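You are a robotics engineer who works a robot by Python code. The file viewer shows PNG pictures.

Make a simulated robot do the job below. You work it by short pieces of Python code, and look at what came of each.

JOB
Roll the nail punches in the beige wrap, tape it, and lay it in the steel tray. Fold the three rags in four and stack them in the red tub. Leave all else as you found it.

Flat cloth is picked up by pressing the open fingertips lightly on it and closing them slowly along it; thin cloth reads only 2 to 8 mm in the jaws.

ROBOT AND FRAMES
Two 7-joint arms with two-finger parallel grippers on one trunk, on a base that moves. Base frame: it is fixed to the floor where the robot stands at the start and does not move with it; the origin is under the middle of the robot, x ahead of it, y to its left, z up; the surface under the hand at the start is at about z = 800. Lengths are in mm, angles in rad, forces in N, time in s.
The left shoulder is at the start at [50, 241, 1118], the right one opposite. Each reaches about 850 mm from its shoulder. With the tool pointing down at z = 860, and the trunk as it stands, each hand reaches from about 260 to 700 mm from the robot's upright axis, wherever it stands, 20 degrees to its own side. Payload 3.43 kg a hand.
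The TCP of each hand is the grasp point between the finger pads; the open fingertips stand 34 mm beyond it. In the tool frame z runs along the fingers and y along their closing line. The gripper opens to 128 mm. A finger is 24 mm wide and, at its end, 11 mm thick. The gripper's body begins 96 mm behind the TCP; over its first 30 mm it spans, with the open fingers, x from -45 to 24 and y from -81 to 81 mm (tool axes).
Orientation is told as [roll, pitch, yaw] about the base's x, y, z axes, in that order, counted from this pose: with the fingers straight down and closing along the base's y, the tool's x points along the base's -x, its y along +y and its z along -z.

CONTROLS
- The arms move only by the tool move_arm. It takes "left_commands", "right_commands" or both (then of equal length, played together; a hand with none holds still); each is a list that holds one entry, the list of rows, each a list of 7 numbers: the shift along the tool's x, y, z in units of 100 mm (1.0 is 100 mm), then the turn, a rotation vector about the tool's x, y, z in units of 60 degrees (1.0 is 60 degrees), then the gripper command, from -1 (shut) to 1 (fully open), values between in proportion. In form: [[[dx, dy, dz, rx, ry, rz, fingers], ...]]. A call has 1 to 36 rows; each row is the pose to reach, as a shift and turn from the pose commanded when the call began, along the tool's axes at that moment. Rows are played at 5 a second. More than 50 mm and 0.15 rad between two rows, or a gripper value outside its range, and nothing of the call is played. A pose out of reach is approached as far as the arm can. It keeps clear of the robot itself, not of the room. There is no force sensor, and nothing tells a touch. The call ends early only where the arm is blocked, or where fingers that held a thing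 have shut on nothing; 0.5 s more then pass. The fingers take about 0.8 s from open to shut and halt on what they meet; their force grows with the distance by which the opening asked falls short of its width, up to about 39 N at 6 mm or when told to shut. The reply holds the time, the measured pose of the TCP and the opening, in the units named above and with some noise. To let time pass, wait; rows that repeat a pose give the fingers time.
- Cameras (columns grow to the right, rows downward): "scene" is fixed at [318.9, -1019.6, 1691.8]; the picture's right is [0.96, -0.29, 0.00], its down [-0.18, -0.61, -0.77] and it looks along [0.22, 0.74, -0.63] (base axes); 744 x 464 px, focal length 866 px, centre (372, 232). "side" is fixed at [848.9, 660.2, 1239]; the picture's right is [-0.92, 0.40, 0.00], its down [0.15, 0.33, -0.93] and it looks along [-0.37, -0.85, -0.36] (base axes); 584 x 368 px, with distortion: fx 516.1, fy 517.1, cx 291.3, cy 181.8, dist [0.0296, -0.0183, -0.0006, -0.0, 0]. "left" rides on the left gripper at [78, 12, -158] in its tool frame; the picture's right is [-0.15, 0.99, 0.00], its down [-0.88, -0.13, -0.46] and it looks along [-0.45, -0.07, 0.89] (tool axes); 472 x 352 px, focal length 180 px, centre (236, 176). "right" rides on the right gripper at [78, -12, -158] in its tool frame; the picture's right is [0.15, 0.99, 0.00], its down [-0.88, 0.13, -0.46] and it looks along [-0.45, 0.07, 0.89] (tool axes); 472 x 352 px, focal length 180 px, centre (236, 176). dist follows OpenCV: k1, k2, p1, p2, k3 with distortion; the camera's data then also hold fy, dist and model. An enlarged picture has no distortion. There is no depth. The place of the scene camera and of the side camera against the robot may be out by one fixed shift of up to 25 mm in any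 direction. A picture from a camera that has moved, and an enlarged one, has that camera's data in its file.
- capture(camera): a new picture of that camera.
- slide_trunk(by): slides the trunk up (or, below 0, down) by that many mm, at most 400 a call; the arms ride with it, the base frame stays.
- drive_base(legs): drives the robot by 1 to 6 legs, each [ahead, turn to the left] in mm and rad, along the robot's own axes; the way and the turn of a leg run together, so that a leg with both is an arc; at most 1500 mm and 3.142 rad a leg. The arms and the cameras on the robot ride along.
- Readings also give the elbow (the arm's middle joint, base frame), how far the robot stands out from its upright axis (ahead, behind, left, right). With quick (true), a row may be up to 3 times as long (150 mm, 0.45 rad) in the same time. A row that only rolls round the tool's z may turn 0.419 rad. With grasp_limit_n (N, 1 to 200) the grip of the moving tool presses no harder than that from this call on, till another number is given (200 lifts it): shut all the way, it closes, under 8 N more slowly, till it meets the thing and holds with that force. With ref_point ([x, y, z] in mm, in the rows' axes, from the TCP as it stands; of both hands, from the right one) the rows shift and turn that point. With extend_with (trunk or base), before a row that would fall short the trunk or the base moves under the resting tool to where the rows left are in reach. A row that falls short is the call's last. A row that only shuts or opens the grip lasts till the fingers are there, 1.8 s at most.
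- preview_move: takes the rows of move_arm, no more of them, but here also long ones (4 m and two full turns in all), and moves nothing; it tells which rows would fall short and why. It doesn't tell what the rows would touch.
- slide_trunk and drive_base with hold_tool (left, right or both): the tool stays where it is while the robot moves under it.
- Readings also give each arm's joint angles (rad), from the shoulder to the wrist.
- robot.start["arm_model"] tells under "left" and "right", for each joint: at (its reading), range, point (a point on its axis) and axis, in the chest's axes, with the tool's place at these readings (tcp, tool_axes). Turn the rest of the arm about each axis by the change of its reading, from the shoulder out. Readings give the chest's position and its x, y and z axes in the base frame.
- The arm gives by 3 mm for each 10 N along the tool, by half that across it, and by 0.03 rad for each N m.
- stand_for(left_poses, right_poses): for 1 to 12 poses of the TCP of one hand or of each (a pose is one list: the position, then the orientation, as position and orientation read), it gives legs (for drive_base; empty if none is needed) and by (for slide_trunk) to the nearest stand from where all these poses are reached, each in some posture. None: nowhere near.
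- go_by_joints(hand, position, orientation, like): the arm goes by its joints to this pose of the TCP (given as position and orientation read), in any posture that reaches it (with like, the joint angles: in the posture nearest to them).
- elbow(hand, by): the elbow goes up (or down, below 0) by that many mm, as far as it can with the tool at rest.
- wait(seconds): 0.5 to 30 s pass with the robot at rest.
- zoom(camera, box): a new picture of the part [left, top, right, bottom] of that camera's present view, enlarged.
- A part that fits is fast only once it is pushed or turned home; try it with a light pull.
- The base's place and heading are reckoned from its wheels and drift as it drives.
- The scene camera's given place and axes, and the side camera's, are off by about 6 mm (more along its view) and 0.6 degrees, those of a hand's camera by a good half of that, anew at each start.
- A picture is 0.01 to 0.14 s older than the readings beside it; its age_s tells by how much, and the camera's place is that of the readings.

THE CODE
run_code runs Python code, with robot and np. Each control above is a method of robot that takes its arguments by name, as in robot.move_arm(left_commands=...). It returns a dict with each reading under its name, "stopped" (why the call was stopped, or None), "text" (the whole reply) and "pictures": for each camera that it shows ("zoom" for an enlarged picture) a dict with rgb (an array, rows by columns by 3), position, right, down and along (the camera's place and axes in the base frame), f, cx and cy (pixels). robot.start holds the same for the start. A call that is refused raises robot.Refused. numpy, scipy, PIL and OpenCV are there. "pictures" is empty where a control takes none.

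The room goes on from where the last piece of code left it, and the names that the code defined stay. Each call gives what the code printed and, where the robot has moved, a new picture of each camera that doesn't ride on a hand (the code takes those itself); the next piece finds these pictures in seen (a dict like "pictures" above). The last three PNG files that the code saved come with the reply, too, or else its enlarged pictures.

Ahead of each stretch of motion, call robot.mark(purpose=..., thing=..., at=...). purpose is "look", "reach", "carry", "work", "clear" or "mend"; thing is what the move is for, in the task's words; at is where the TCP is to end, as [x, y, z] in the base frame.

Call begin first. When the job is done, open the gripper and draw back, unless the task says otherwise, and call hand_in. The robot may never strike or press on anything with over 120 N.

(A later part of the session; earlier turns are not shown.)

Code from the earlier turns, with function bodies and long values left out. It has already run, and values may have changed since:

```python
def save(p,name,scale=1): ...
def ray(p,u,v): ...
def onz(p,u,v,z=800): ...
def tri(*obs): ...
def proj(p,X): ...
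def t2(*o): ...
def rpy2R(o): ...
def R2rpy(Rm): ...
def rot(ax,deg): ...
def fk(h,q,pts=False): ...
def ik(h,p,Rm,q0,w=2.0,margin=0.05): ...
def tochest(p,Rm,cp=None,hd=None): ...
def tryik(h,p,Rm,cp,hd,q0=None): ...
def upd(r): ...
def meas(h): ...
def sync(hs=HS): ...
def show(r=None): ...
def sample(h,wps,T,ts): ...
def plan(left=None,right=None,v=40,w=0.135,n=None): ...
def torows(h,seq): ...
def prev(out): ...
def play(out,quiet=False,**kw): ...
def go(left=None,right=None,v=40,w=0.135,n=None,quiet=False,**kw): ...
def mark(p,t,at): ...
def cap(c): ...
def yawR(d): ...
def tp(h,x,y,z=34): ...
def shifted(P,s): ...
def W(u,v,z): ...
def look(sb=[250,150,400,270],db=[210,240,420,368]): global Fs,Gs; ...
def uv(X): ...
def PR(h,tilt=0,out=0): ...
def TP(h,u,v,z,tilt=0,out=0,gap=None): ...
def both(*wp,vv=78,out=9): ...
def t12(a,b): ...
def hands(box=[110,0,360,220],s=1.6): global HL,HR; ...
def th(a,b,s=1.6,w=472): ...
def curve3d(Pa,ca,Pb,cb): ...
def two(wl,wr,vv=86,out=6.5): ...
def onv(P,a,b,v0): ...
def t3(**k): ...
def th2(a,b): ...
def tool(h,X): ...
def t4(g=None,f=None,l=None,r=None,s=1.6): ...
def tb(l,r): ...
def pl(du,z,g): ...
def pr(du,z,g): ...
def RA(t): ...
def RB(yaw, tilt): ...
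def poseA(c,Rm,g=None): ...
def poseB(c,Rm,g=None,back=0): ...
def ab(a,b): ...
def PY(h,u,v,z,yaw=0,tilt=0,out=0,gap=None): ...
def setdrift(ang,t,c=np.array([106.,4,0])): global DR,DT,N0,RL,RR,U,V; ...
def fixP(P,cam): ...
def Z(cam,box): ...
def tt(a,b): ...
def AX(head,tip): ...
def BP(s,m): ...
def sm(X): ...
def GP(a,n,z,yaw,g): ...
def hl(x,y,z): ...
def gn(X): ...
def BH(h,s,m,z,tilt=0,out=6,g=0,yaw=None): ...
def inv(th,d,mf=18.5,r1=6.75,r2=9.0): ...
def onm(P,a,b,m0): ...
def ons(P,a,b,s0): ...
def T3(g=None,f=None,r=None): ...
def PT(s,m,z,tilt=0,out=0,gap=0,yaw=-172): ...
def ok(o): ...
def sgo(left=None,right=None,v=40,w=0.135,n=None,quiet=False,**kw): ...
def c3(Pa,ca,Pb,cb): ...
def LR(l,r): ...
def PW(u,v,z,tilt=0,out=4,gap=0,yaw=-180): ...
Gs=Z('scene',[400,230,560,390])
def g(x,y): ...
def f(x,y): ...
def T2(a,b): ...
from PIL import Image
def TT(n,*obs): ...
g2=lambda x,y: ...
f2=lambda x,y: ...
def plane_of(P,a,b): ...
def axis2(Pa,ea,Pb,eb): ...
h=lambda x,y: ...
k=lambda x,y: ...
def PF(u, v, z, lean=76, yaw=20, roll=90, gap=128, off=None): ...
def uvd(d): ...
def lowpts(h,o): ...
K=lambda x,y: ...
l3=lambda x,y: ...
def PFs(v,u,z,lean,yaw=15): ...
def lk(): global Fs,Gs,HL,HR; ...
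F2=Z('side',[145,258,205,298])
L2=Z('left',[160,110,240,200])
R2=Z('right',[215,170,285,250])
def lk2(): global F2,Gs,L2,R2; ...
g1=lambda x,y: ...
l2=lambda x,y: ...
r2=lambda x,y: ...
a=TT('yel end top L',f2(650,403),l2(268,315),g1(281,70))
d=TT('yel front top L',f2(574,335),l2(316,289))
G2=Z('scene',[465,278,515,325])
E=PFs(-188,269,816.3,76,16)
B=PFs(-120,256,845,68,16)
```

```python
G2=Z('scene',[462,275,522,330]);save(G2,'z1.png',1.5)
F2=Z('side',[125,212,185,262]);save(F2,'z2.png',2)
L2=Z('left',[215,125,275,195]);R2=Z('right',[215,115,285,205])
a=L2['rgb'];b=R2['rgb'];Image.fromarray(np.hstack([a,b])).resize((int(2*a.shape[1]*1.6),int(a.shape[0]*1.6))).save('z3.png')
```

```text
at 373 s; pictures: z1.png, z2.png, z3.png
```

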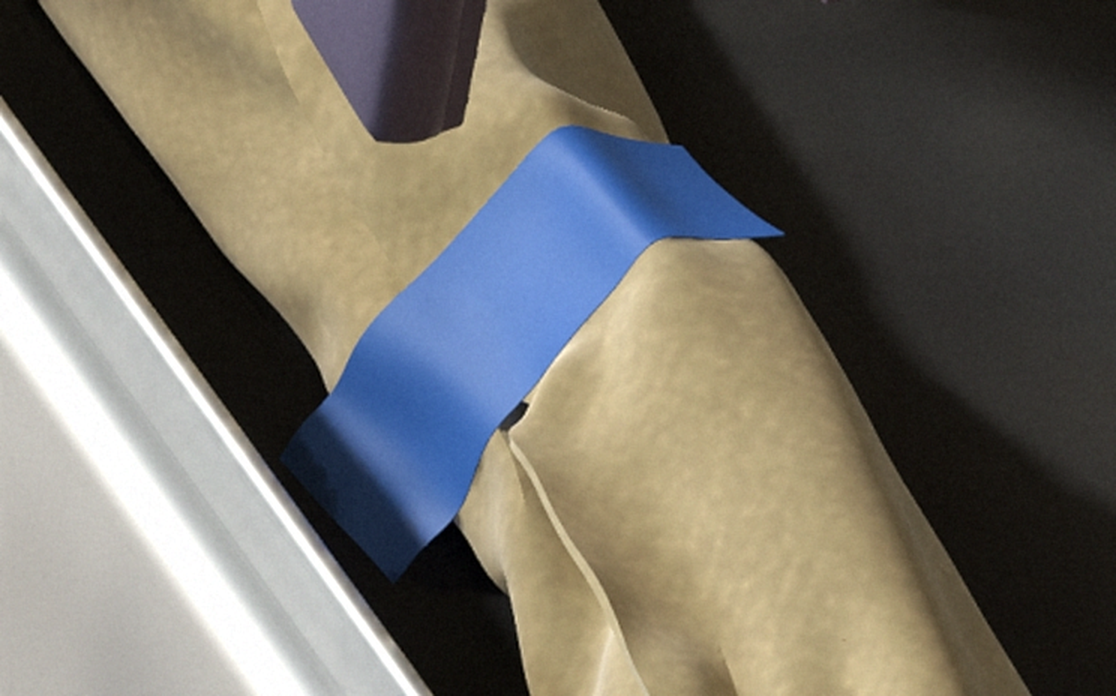

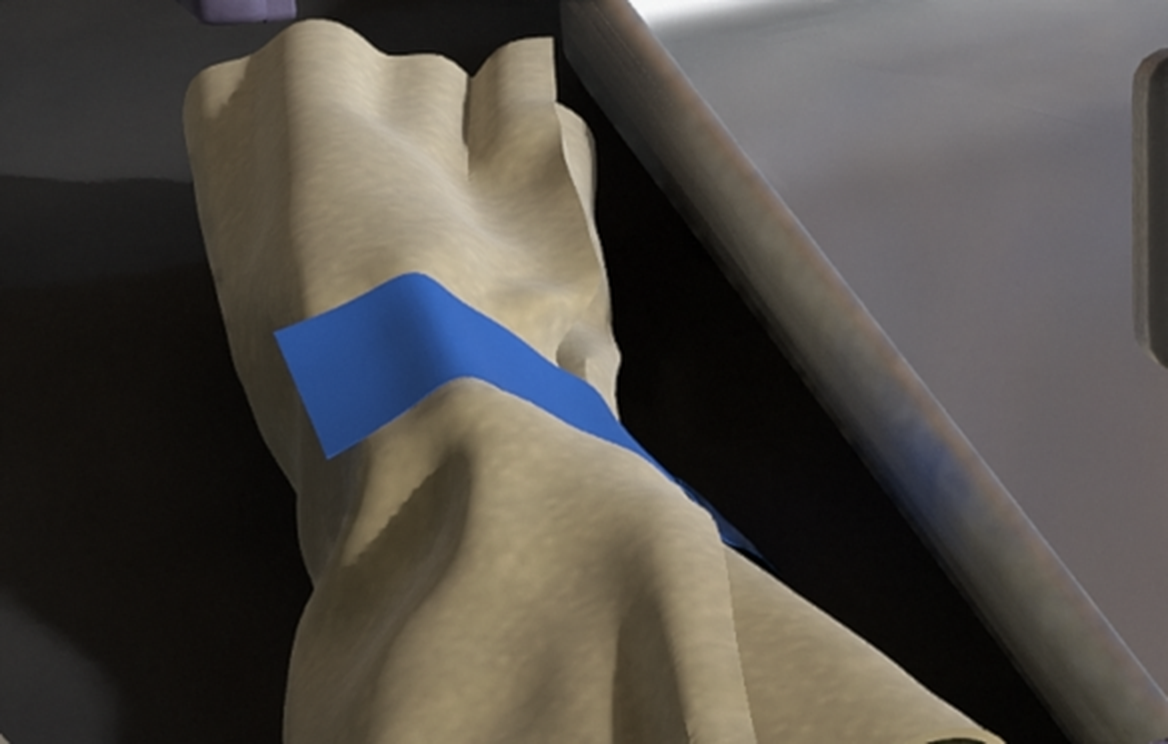

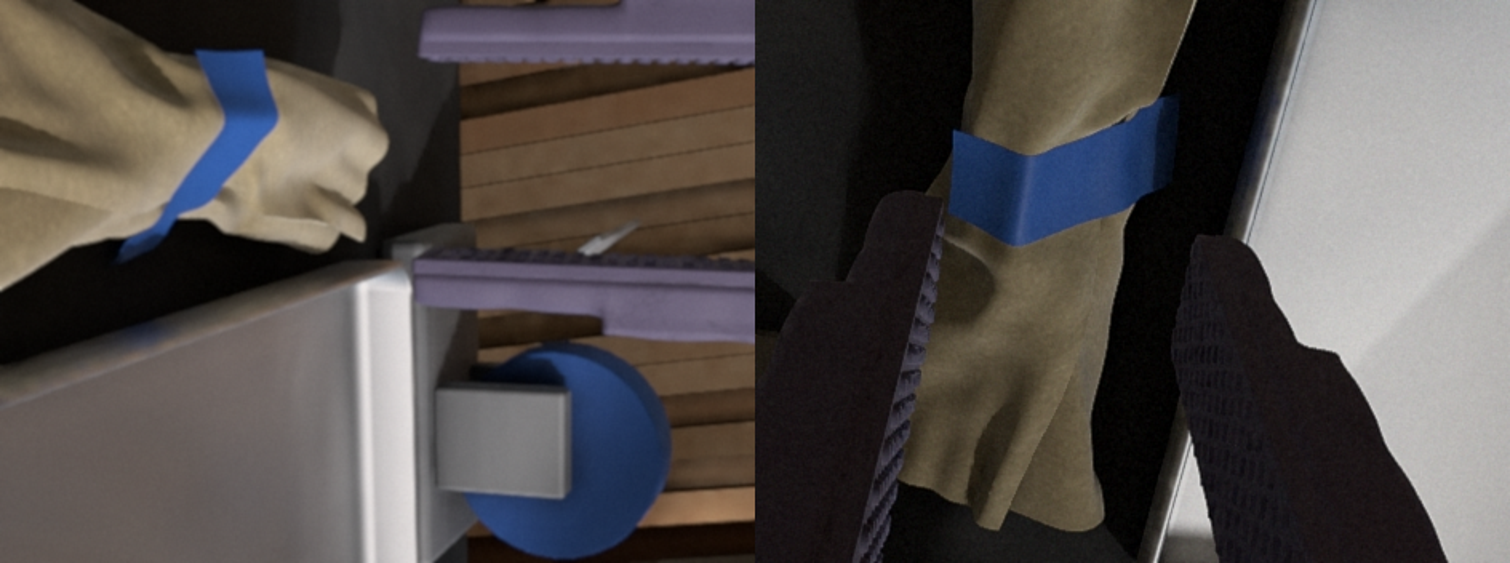

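```python
g2=lambda x,y:(G2,x/1.5,y/1.5)
pm=[TT('end -v',g2(785,235),f2(274,333),l2(262,51)),TT('ridge -v',g2(660,239),f2(415,272),l2(277,118)),TT('seam -v',g2(526,401),f2(585,382),l2(213,197)),TT('foot -v',g2(393,582),l2(152,250))]
pp=[TT('end +v',g2(682,146),f2(328,459),l2(195,50)),TT('ridge +v',g2(568,126),f2(465,377),l2(224,122)),TT('foot +v',g2(281,459),l2(117,265))]
print('seam+v',onv(G2,398/1.5,297/1.5,-268),'fold-v',onv(G2,455/1.5,518/1.5,-291),'fold+v',onv(G2,331/1.5,393/1.5,-268))
for p in (pm,pp): print(np.linalg.norm(np.diff(p,axis=0),axis=1))
# silhouettes
print('near', [uv(onz(Gs,x/1.5,y/1.5,806)).round() for x,y in [(300,187),(360,265),(410,335),(440,370),(520,465),(545,545),(595,640)]])
print('far', [uv(onz(F2,x/2,y/2,808)).round() for x,y in [(284,730),(292,640),(312,585),(297,500),(240,380),(195,200)]])
```

```text
end -v [ 302.8 -286.8  836.6] [1.0, 0.4, 0.7]
ridge -v [ 286.3 -285.6  840.8] [1.2, 0.6, 0.6]
seam -v [ 268.3 -286.5  821.7] [3.1, 1.4, 1.7]
foot -v [ 253.6 -289.5  801.3] [1.0, 1.0]
end +v [ 302.7 -263.3  830.5] [0.9, 0.4, 0.6]
ridge +v [ 286.6 -262.1  837.9] [1.8, 0.7, 1.2]
foot +v [ 251.1 -267.9  802.8] [0.1, 0.1]
seam+v [ 264.5 -268.   824.3] fold-v [ 261.1 -291.   810.7] fold+v [ 256.8 -268.   811.6]
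[17.06839184 26.2606169  25.32291452]
[17.75978603 50.25833264]
near [array([ 257., -175.,  806.]), array([ 259., -212.,  806.]), array([ 259., -243.,  806.]), array([ 260., -259.,  806.]), array([ 264., -300.,  806.]), array([ 256., -329.,  806.]), array([ 252., -364.,  806.])]
far [array([ 315., -243.,  808.]), array([ 309., -264.,  808.]), array([ 304., -276.,  808.]), array([ 300., -298.,  808.]), array([ 299., -333.,  808.]), array([ 292., -388.,  808.])]
at 373 s; pictures: none, as the robot has not moved
```

```python
E=PW(283,-276,830,0,3,45)
mark('work','tape on the beige wrap',E[0])
sgo(right=[PW(254,-276,852,0,3,45),PW(256,-276,835.5,0,3,45),PW(268,-276,832,0,3,45),E],v=[20,8,5,5])
def lk3():
    global Gs,F2,L2,R2
    Gs=Z('scene',[425,235,565,365]);save(Gs,'z1.png',1.5)
    F2=Z('side',[115,205,205,295]);save(F2,'z2.png',2)
    L2=Z('left',[170,90,290,210]);R2=Z('right',[170,80,310,260])
    a=L2['rgb'];b=R2['rgb'];Image.fromarray(np.hstack([a,b])).resize((int(2*a.shape[1]*1.6),int(a.shape[0]*1.6))).save('z3.png')
lk3()
```

```text
left [713.1 -30.7 921.2] [ 6.81e+01  1.00e-01 -1.58e+02] gap 127.8 err [ 0.2  0.  -1. ] [-0.1 -0.2  0.2] q [ 1.64 -0.03 -1.73  0.92 -0.38  0.64  0.39]
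right [ 757.8 -189.6  863.7] [-0.1 -2.9 95.8] gap 44.3 err [ 0.3  0.5 -0.3] [-0.1 -0.1  0.1] q [ 2.    0.87 -2.03  1.17 -1.23  1.54  2.05]
t 375.3 base [107.5, 5.2, 0.345] chest [106.4, 4.0, 1016.4]
at 375 s; pictures: scene, side, z1.png, z2.png, z3.png
```

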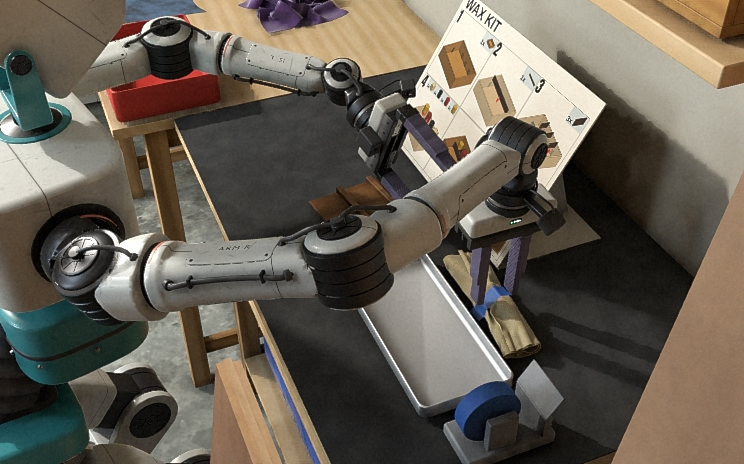

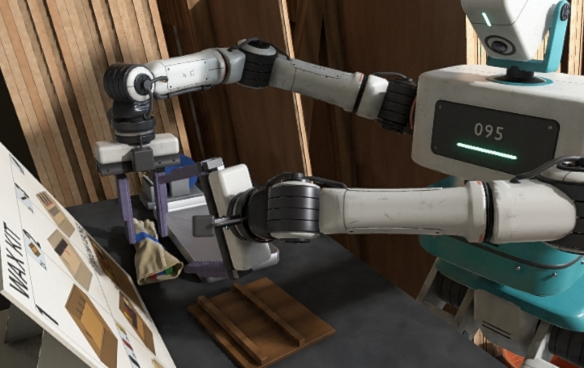

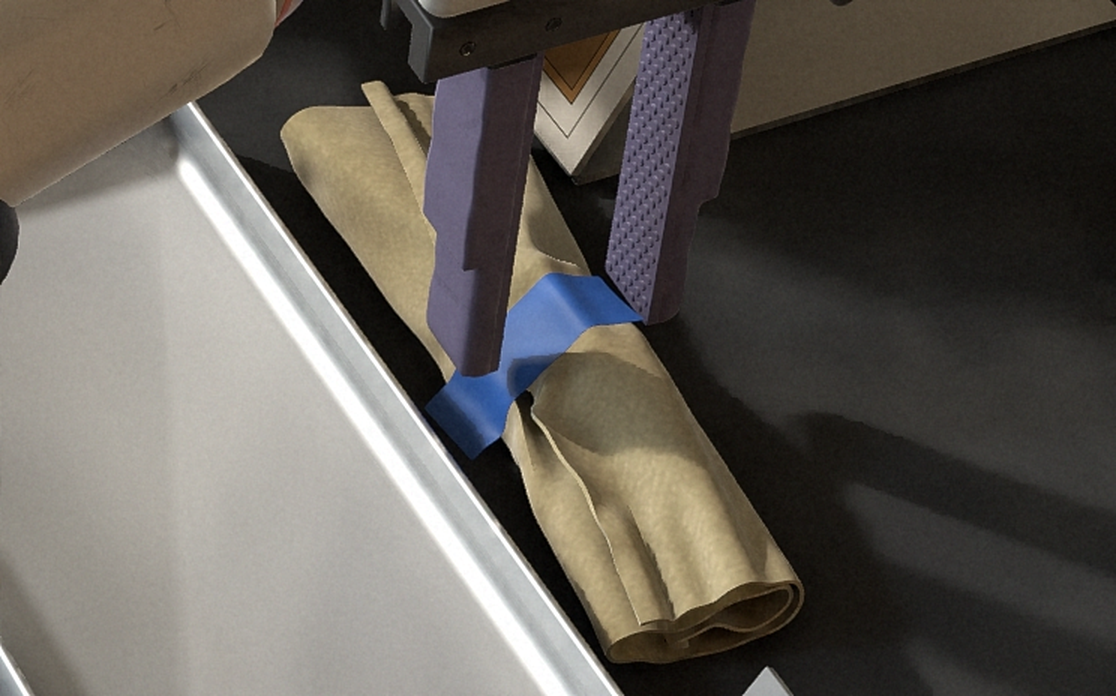

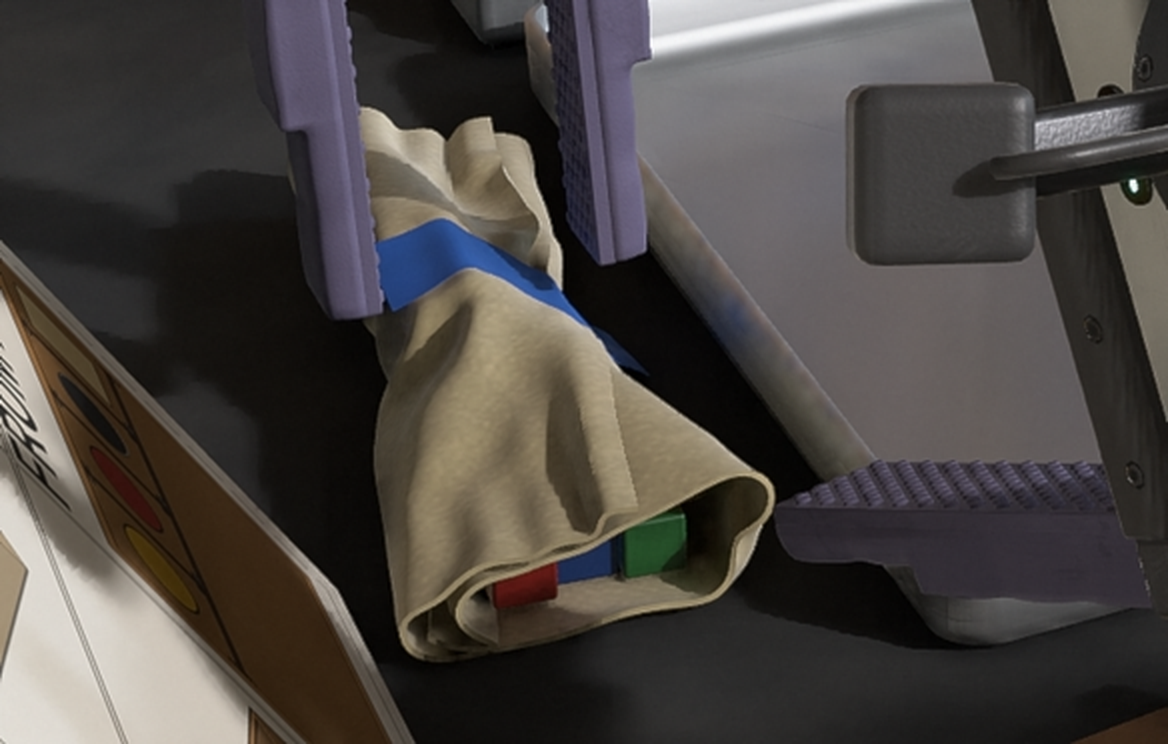

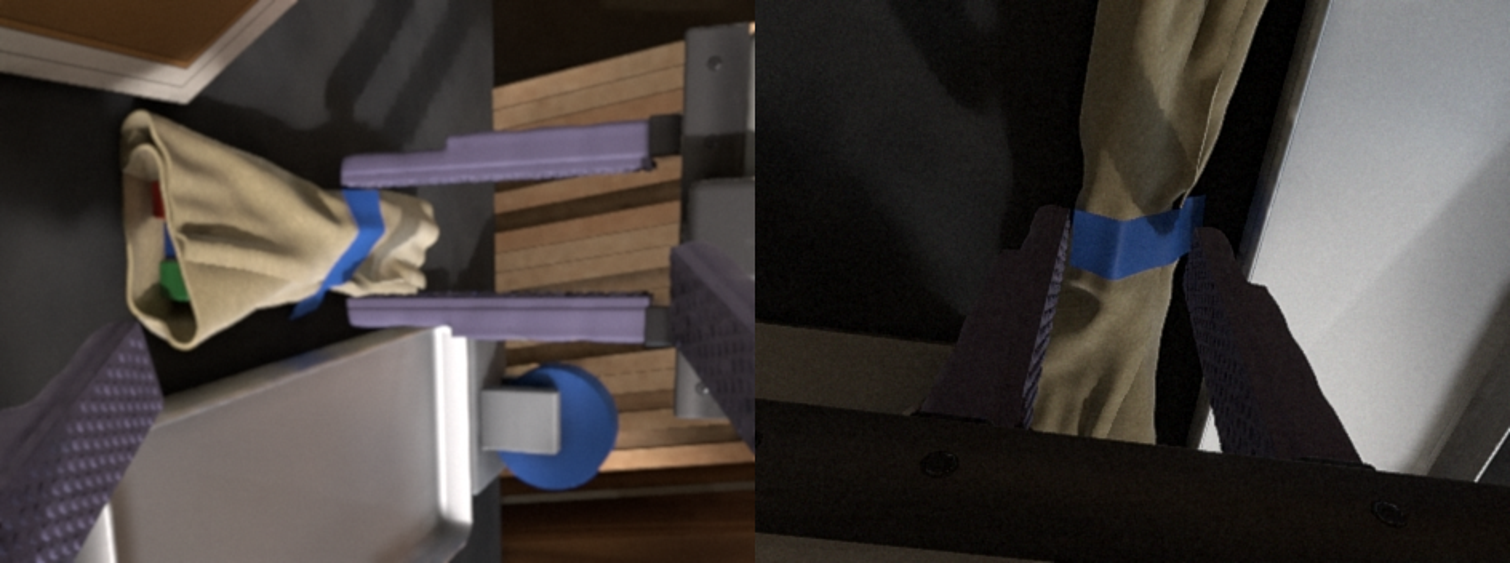

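```python
E=PW(287,-238,802.6,0,3,68)
mark('reach','beige wrap with nail punches',E[0])
Lb=[PFs(-108,252,852,68,16),PFs(-92,248,860,68,16),PFs(-80,244,866,68,16),PFs(-78,243,867,68,16)]
sgo(right=[PW(284,-270,846,0,3,60),PW(287,-242,846,0,3,70),PW(287,-238,822,0,3,69),E],left=Lb,v=[16,22,14,8],grasp_limit_n=200)
lk3()
```

```text
left [695.7   9.7 943.4] [ 6.81e+01  1.00e-01 -1.58e+02] gap 127.8 err [-0.1 -0.1 -0.8] [-0.1 -0.2  0.2] q [ 1.69  0.12 -1.73  1.09 -0.38  0.64  0.42]
right [ 757.7 -152.4  836.5] [-0.1 -2.9 95.9] gap 67.3 err [-0.  -0.5 -0.1] [-0.1 -0.1  0.2] q [ 1.94  0.8  -2.04  1.19 -1.22  1.46  2.12]
t 377.9 base [107.5, 5.2, 0.345] chest [106.4, 4.0, 1017.8]
at 378 s; pictures: scene, side, z1.png, z2.png, z3.png
```

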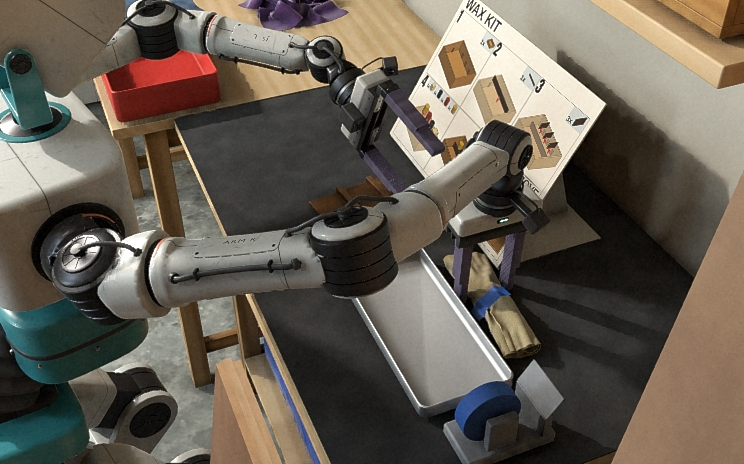

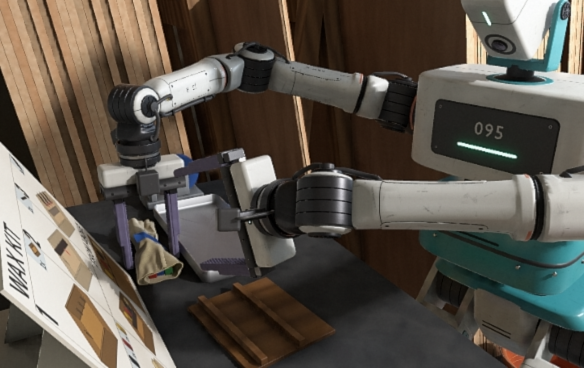

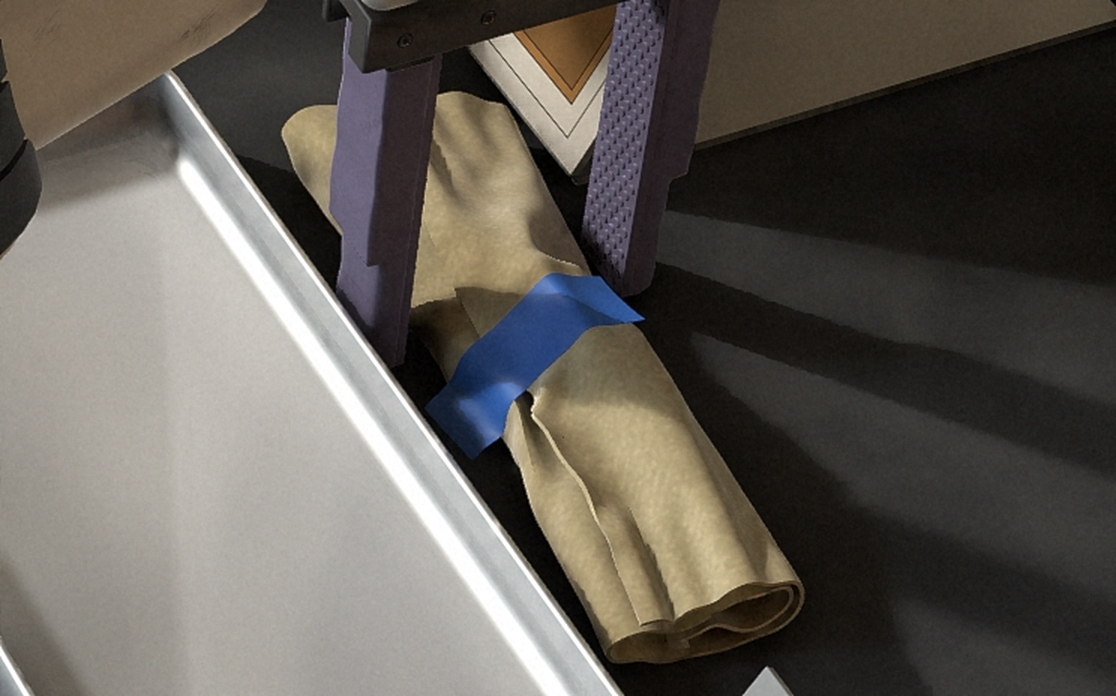

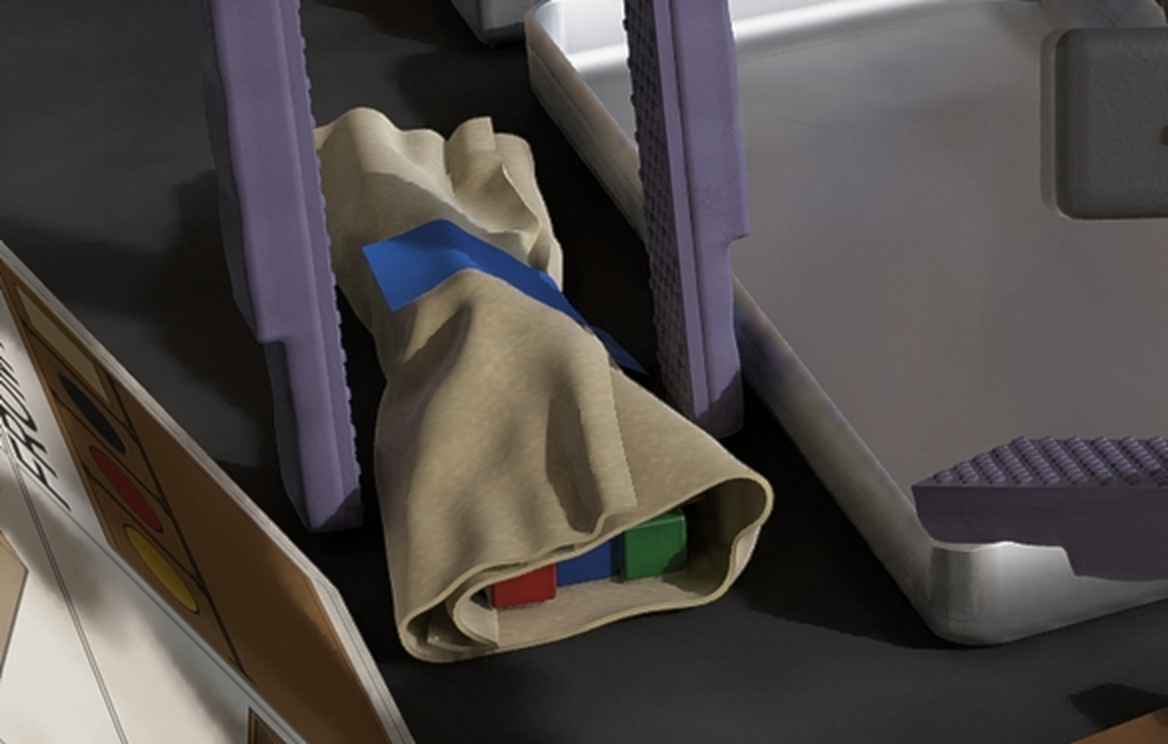

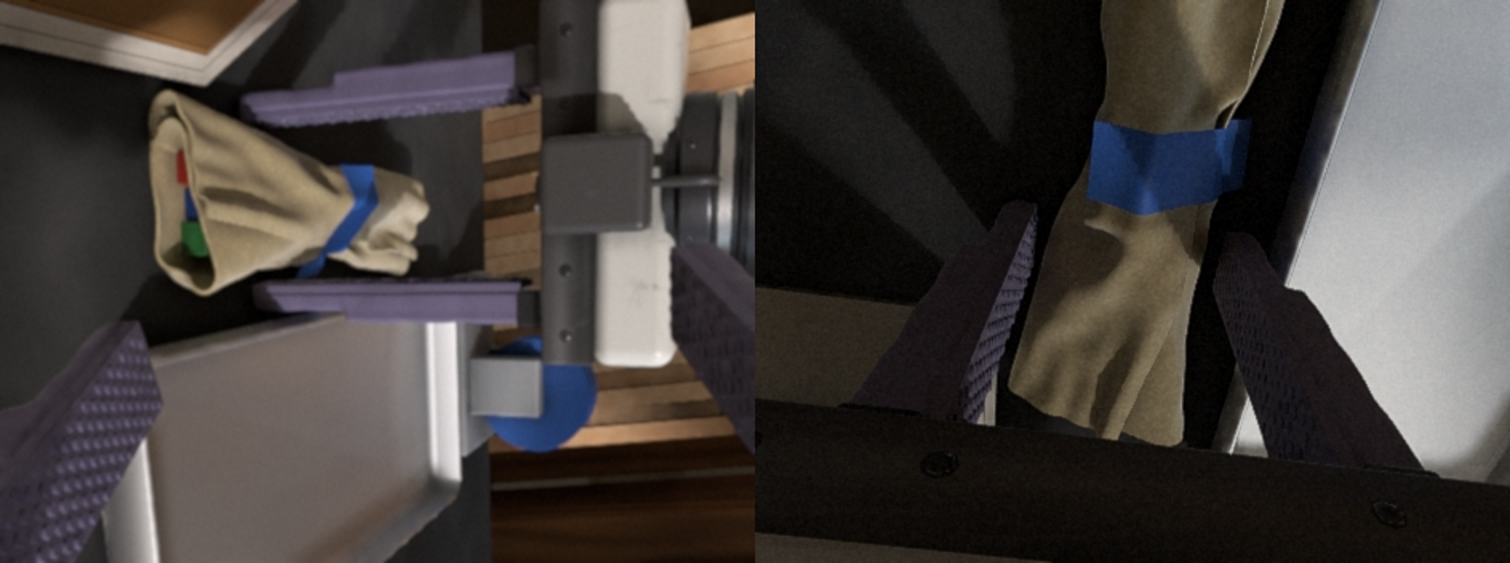

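```python
E=PW(285,-238,802.3,0,3,0)
mark('reach','beige wrap with nail punches',E[0])
sgo(right=[PW(286,-238,802.3,0,3,44),PW(285,-238,802.3,0,3,22),E],n=[2,3,1],grasp_limit_n=200)
lk3()
```

```text
left [695.4   9.8 943.8] [ 6.81e+01  1.00e-01 -1.58e+02] gap 127.8 err [-0.4  0.  -0.4] [-0.1 -0.2  0.2] q [ 1.69  0.12 -1.73  1.09 -0.38  0.64  0.42]
right [ 755.6 -152.   838.7] [ 0.  -3.1 95.8] gap 28.8 err [-0.1  0.1  2.4] [0.1 0.  0.1] q [ 1.94  0.81 -2.04  1.19 -1.22  1.46  2.12]
t 380.8 base [107.5, 5.1, 0.345] chest [106.0, 4.0, 1017.8]
at 381 s; pictures: scene, side, z1.png, z2.png, z3.png
```

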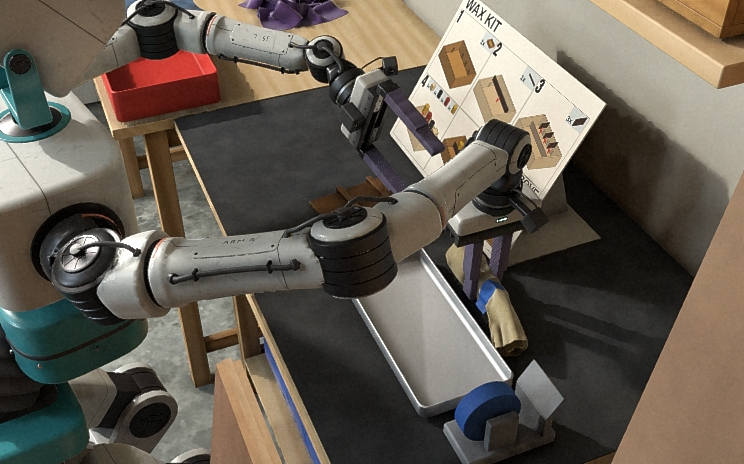

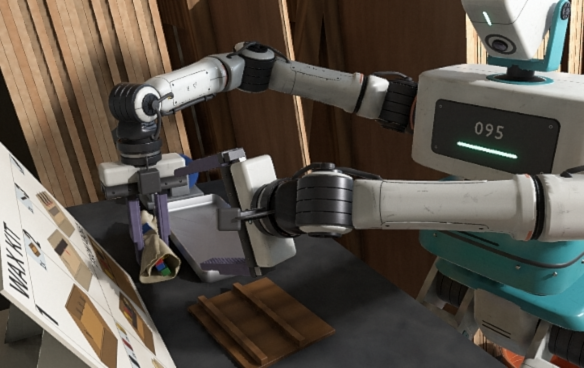

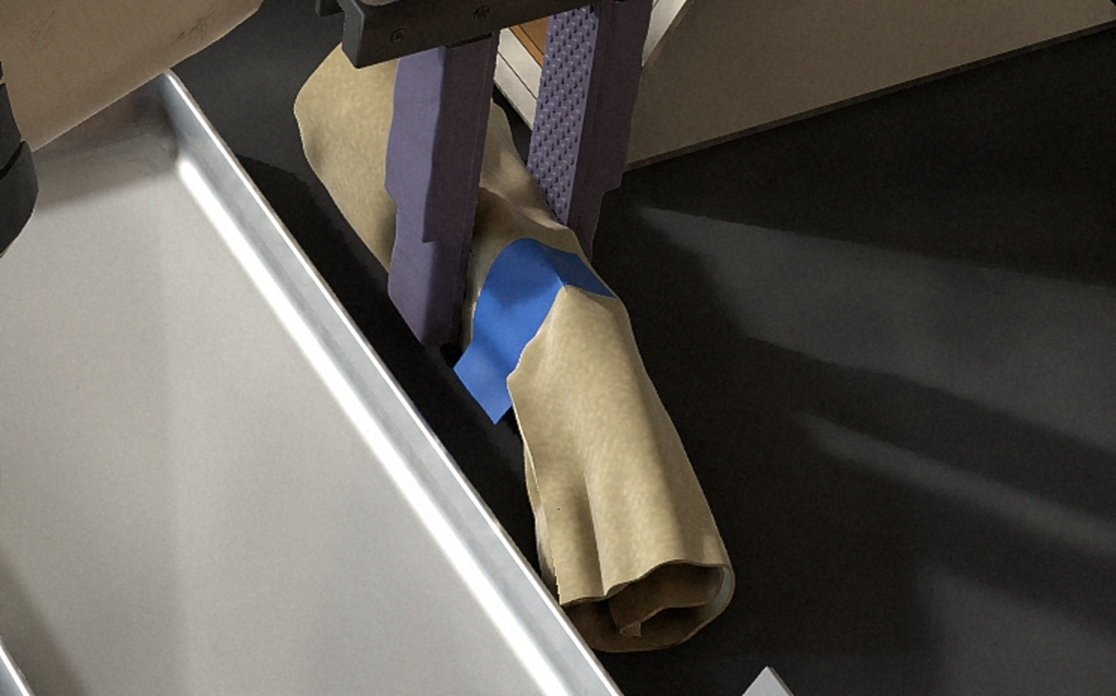

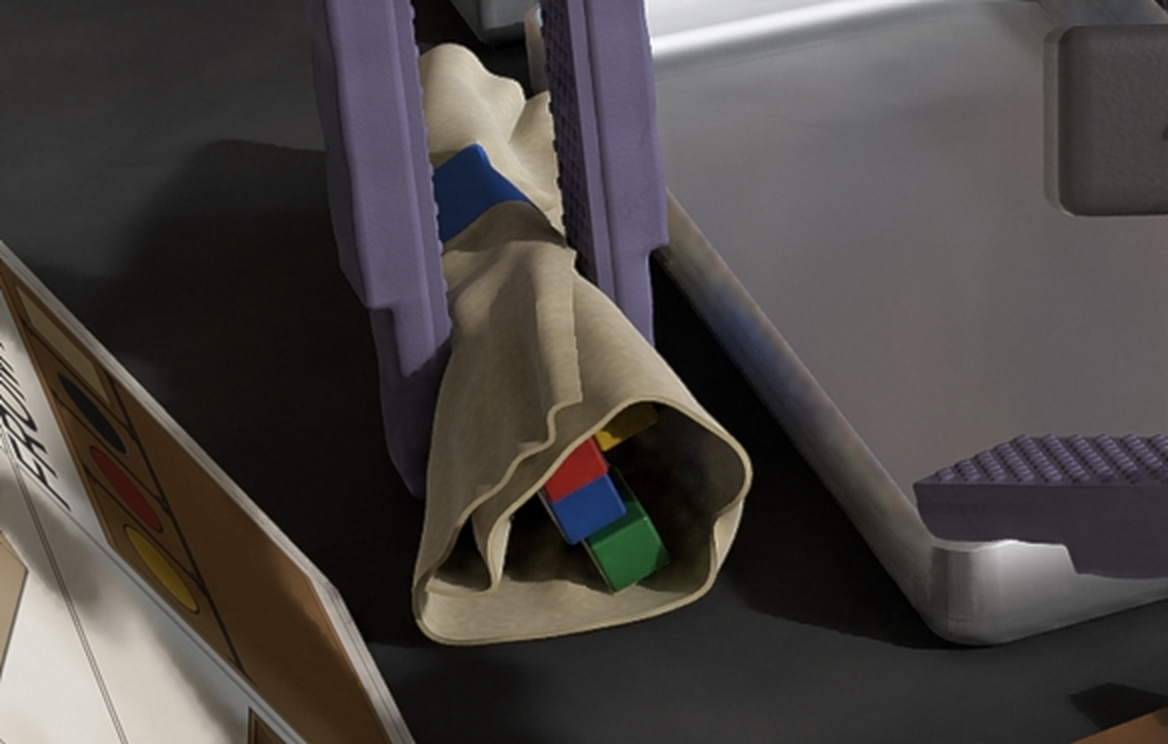

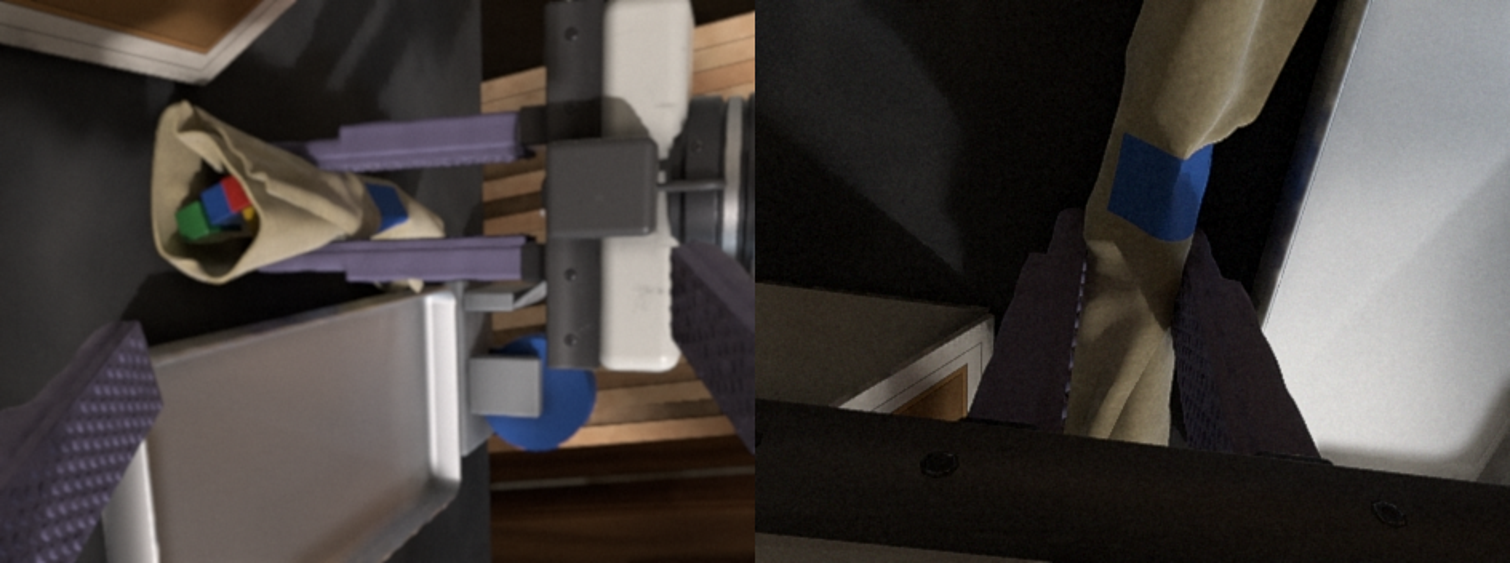

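```python
E=PW(284,-238,816,0,3,0)
mark('carry','beige wrap with nail punches',E[0])
sgo(right=[E],v=4)
lk3()
```

```text
left [696.    9.7 943.5] [ 6.81e+01  1.00e-01 -1.58e+02] gap 127.8 err [ 0.2 -0.1 -0.7] [-0.1 -0.2  0.2] q [ 1.69  0.12 -1.73  1.09 -0.38  0.64  0.42]
right [ 754.7 -152.4  849.4] [ 0.  -3.1 95.7] gap 26.3 err [-0.  -0.2 -0.6] [ 0.1  0.  -0. ] q [ 1.96  0.81 -2.03  1.2  -1.22  1.48  2.13]
t 382.1 base [107.5, 5.2, 0.345] chest [106.6, 3.9, 1017.8]
at 382 s; pictures: scene, side, z1.png, z2.png, z3.png
```

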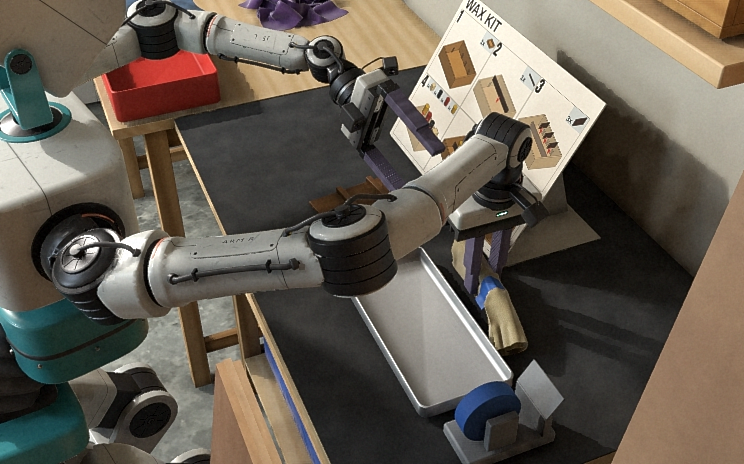

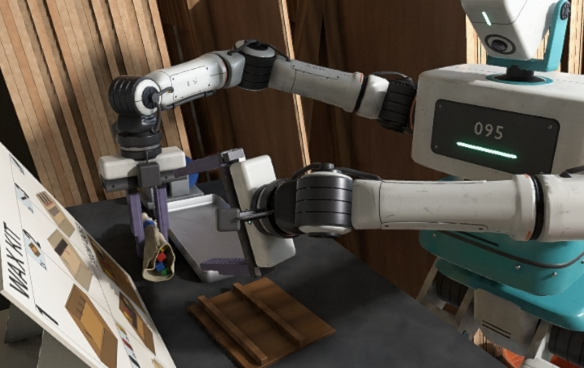

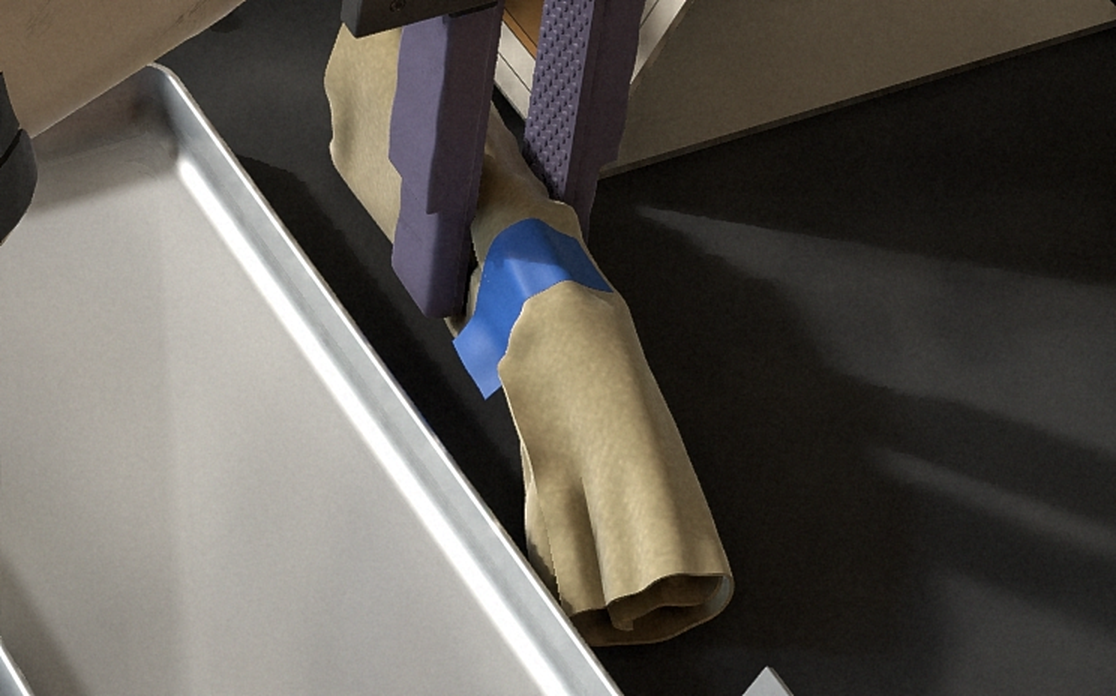

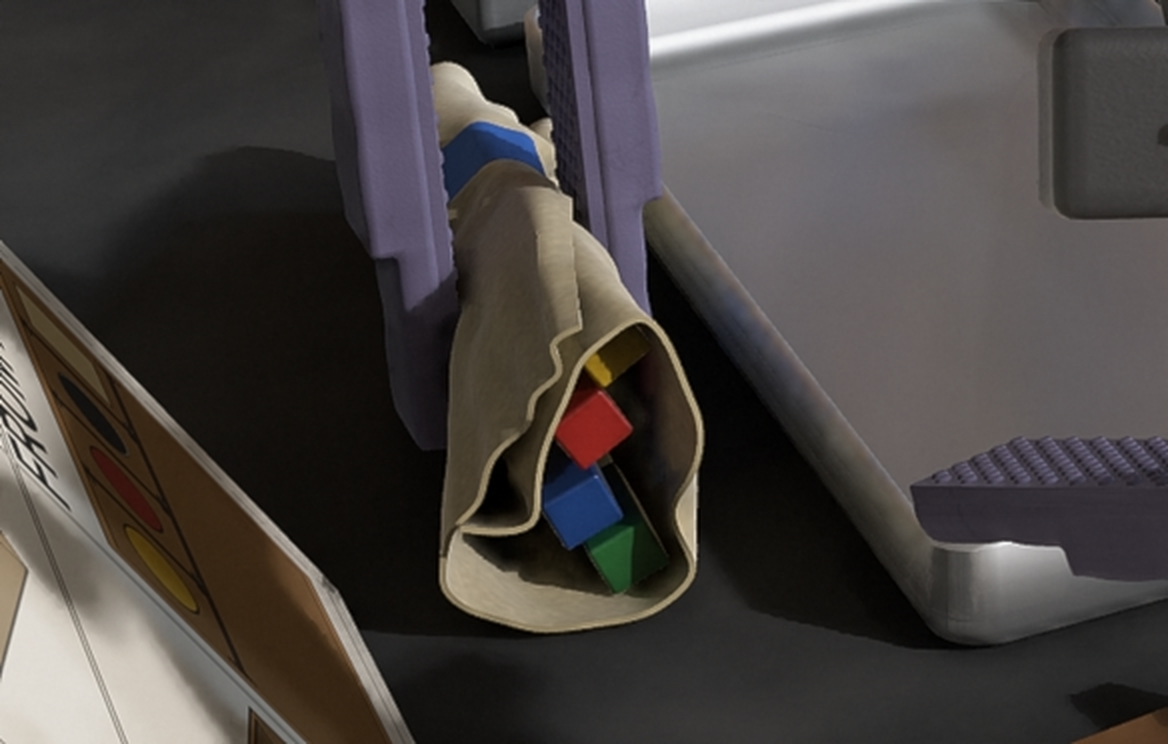

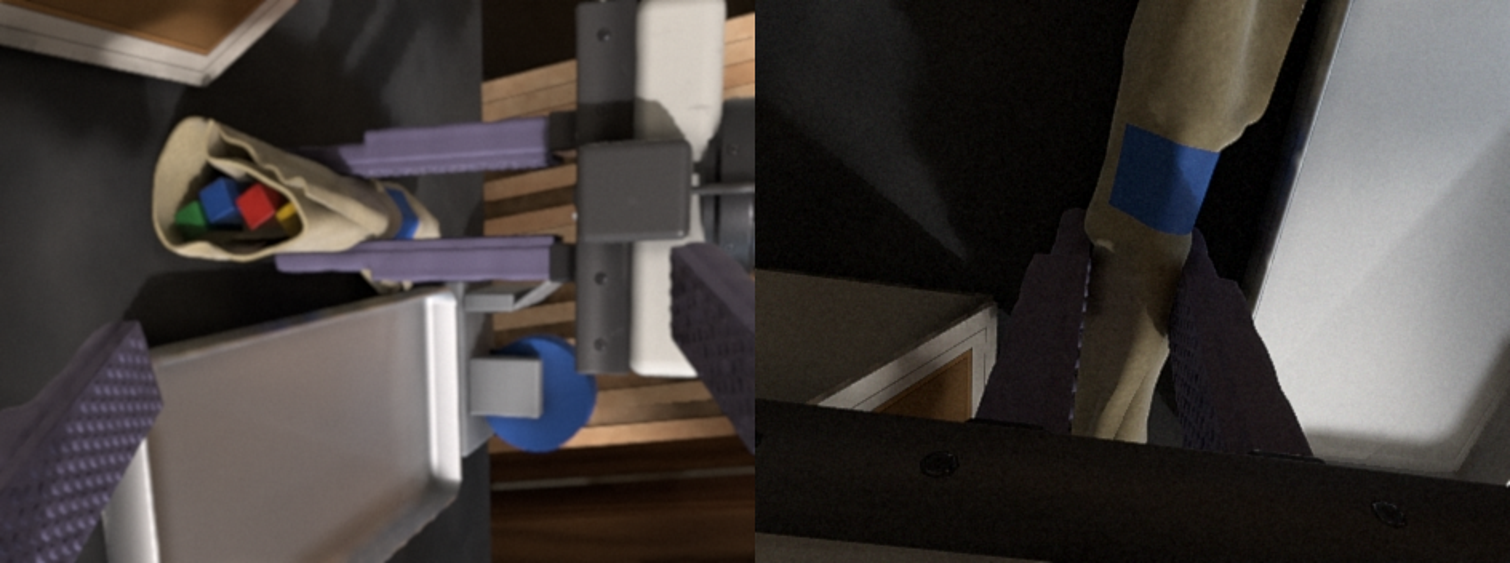

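```python
E=PW(282,-238,846,0,11,0)
mark('carry','beige wrap with nail punches',E[0])
sgo(right=[PW(283,-238,828,0,9,0),E],v=5,w=0.04)
lk3()
```

```text
left [696.    9.8 943.4] [ 6.81e+01  1.00e-01 -1.58e+02] gap 127.8 err [ 0.2  0.  -0.8] [-0.1 -0.2  0.2] q [ 1.69  0.12 -1.73  1.09 -0.38  0.64  0.42]
right [ 753.3 -157.1  879.2] [  0.  -11.   95.8] gap 25.6 err [ 0.1  0.  -0.2] [0.  0.  0.1] q [ 1.98  0.88 -1.97  1.17 -1.13  1.51  2.06]
t 383.9 base [107.5, 5.2, 0.345] chest [106.6, 4.0, 1017.8]
at 384 s; pictures: scene, side, z1.png, z2.png, z3.png
```

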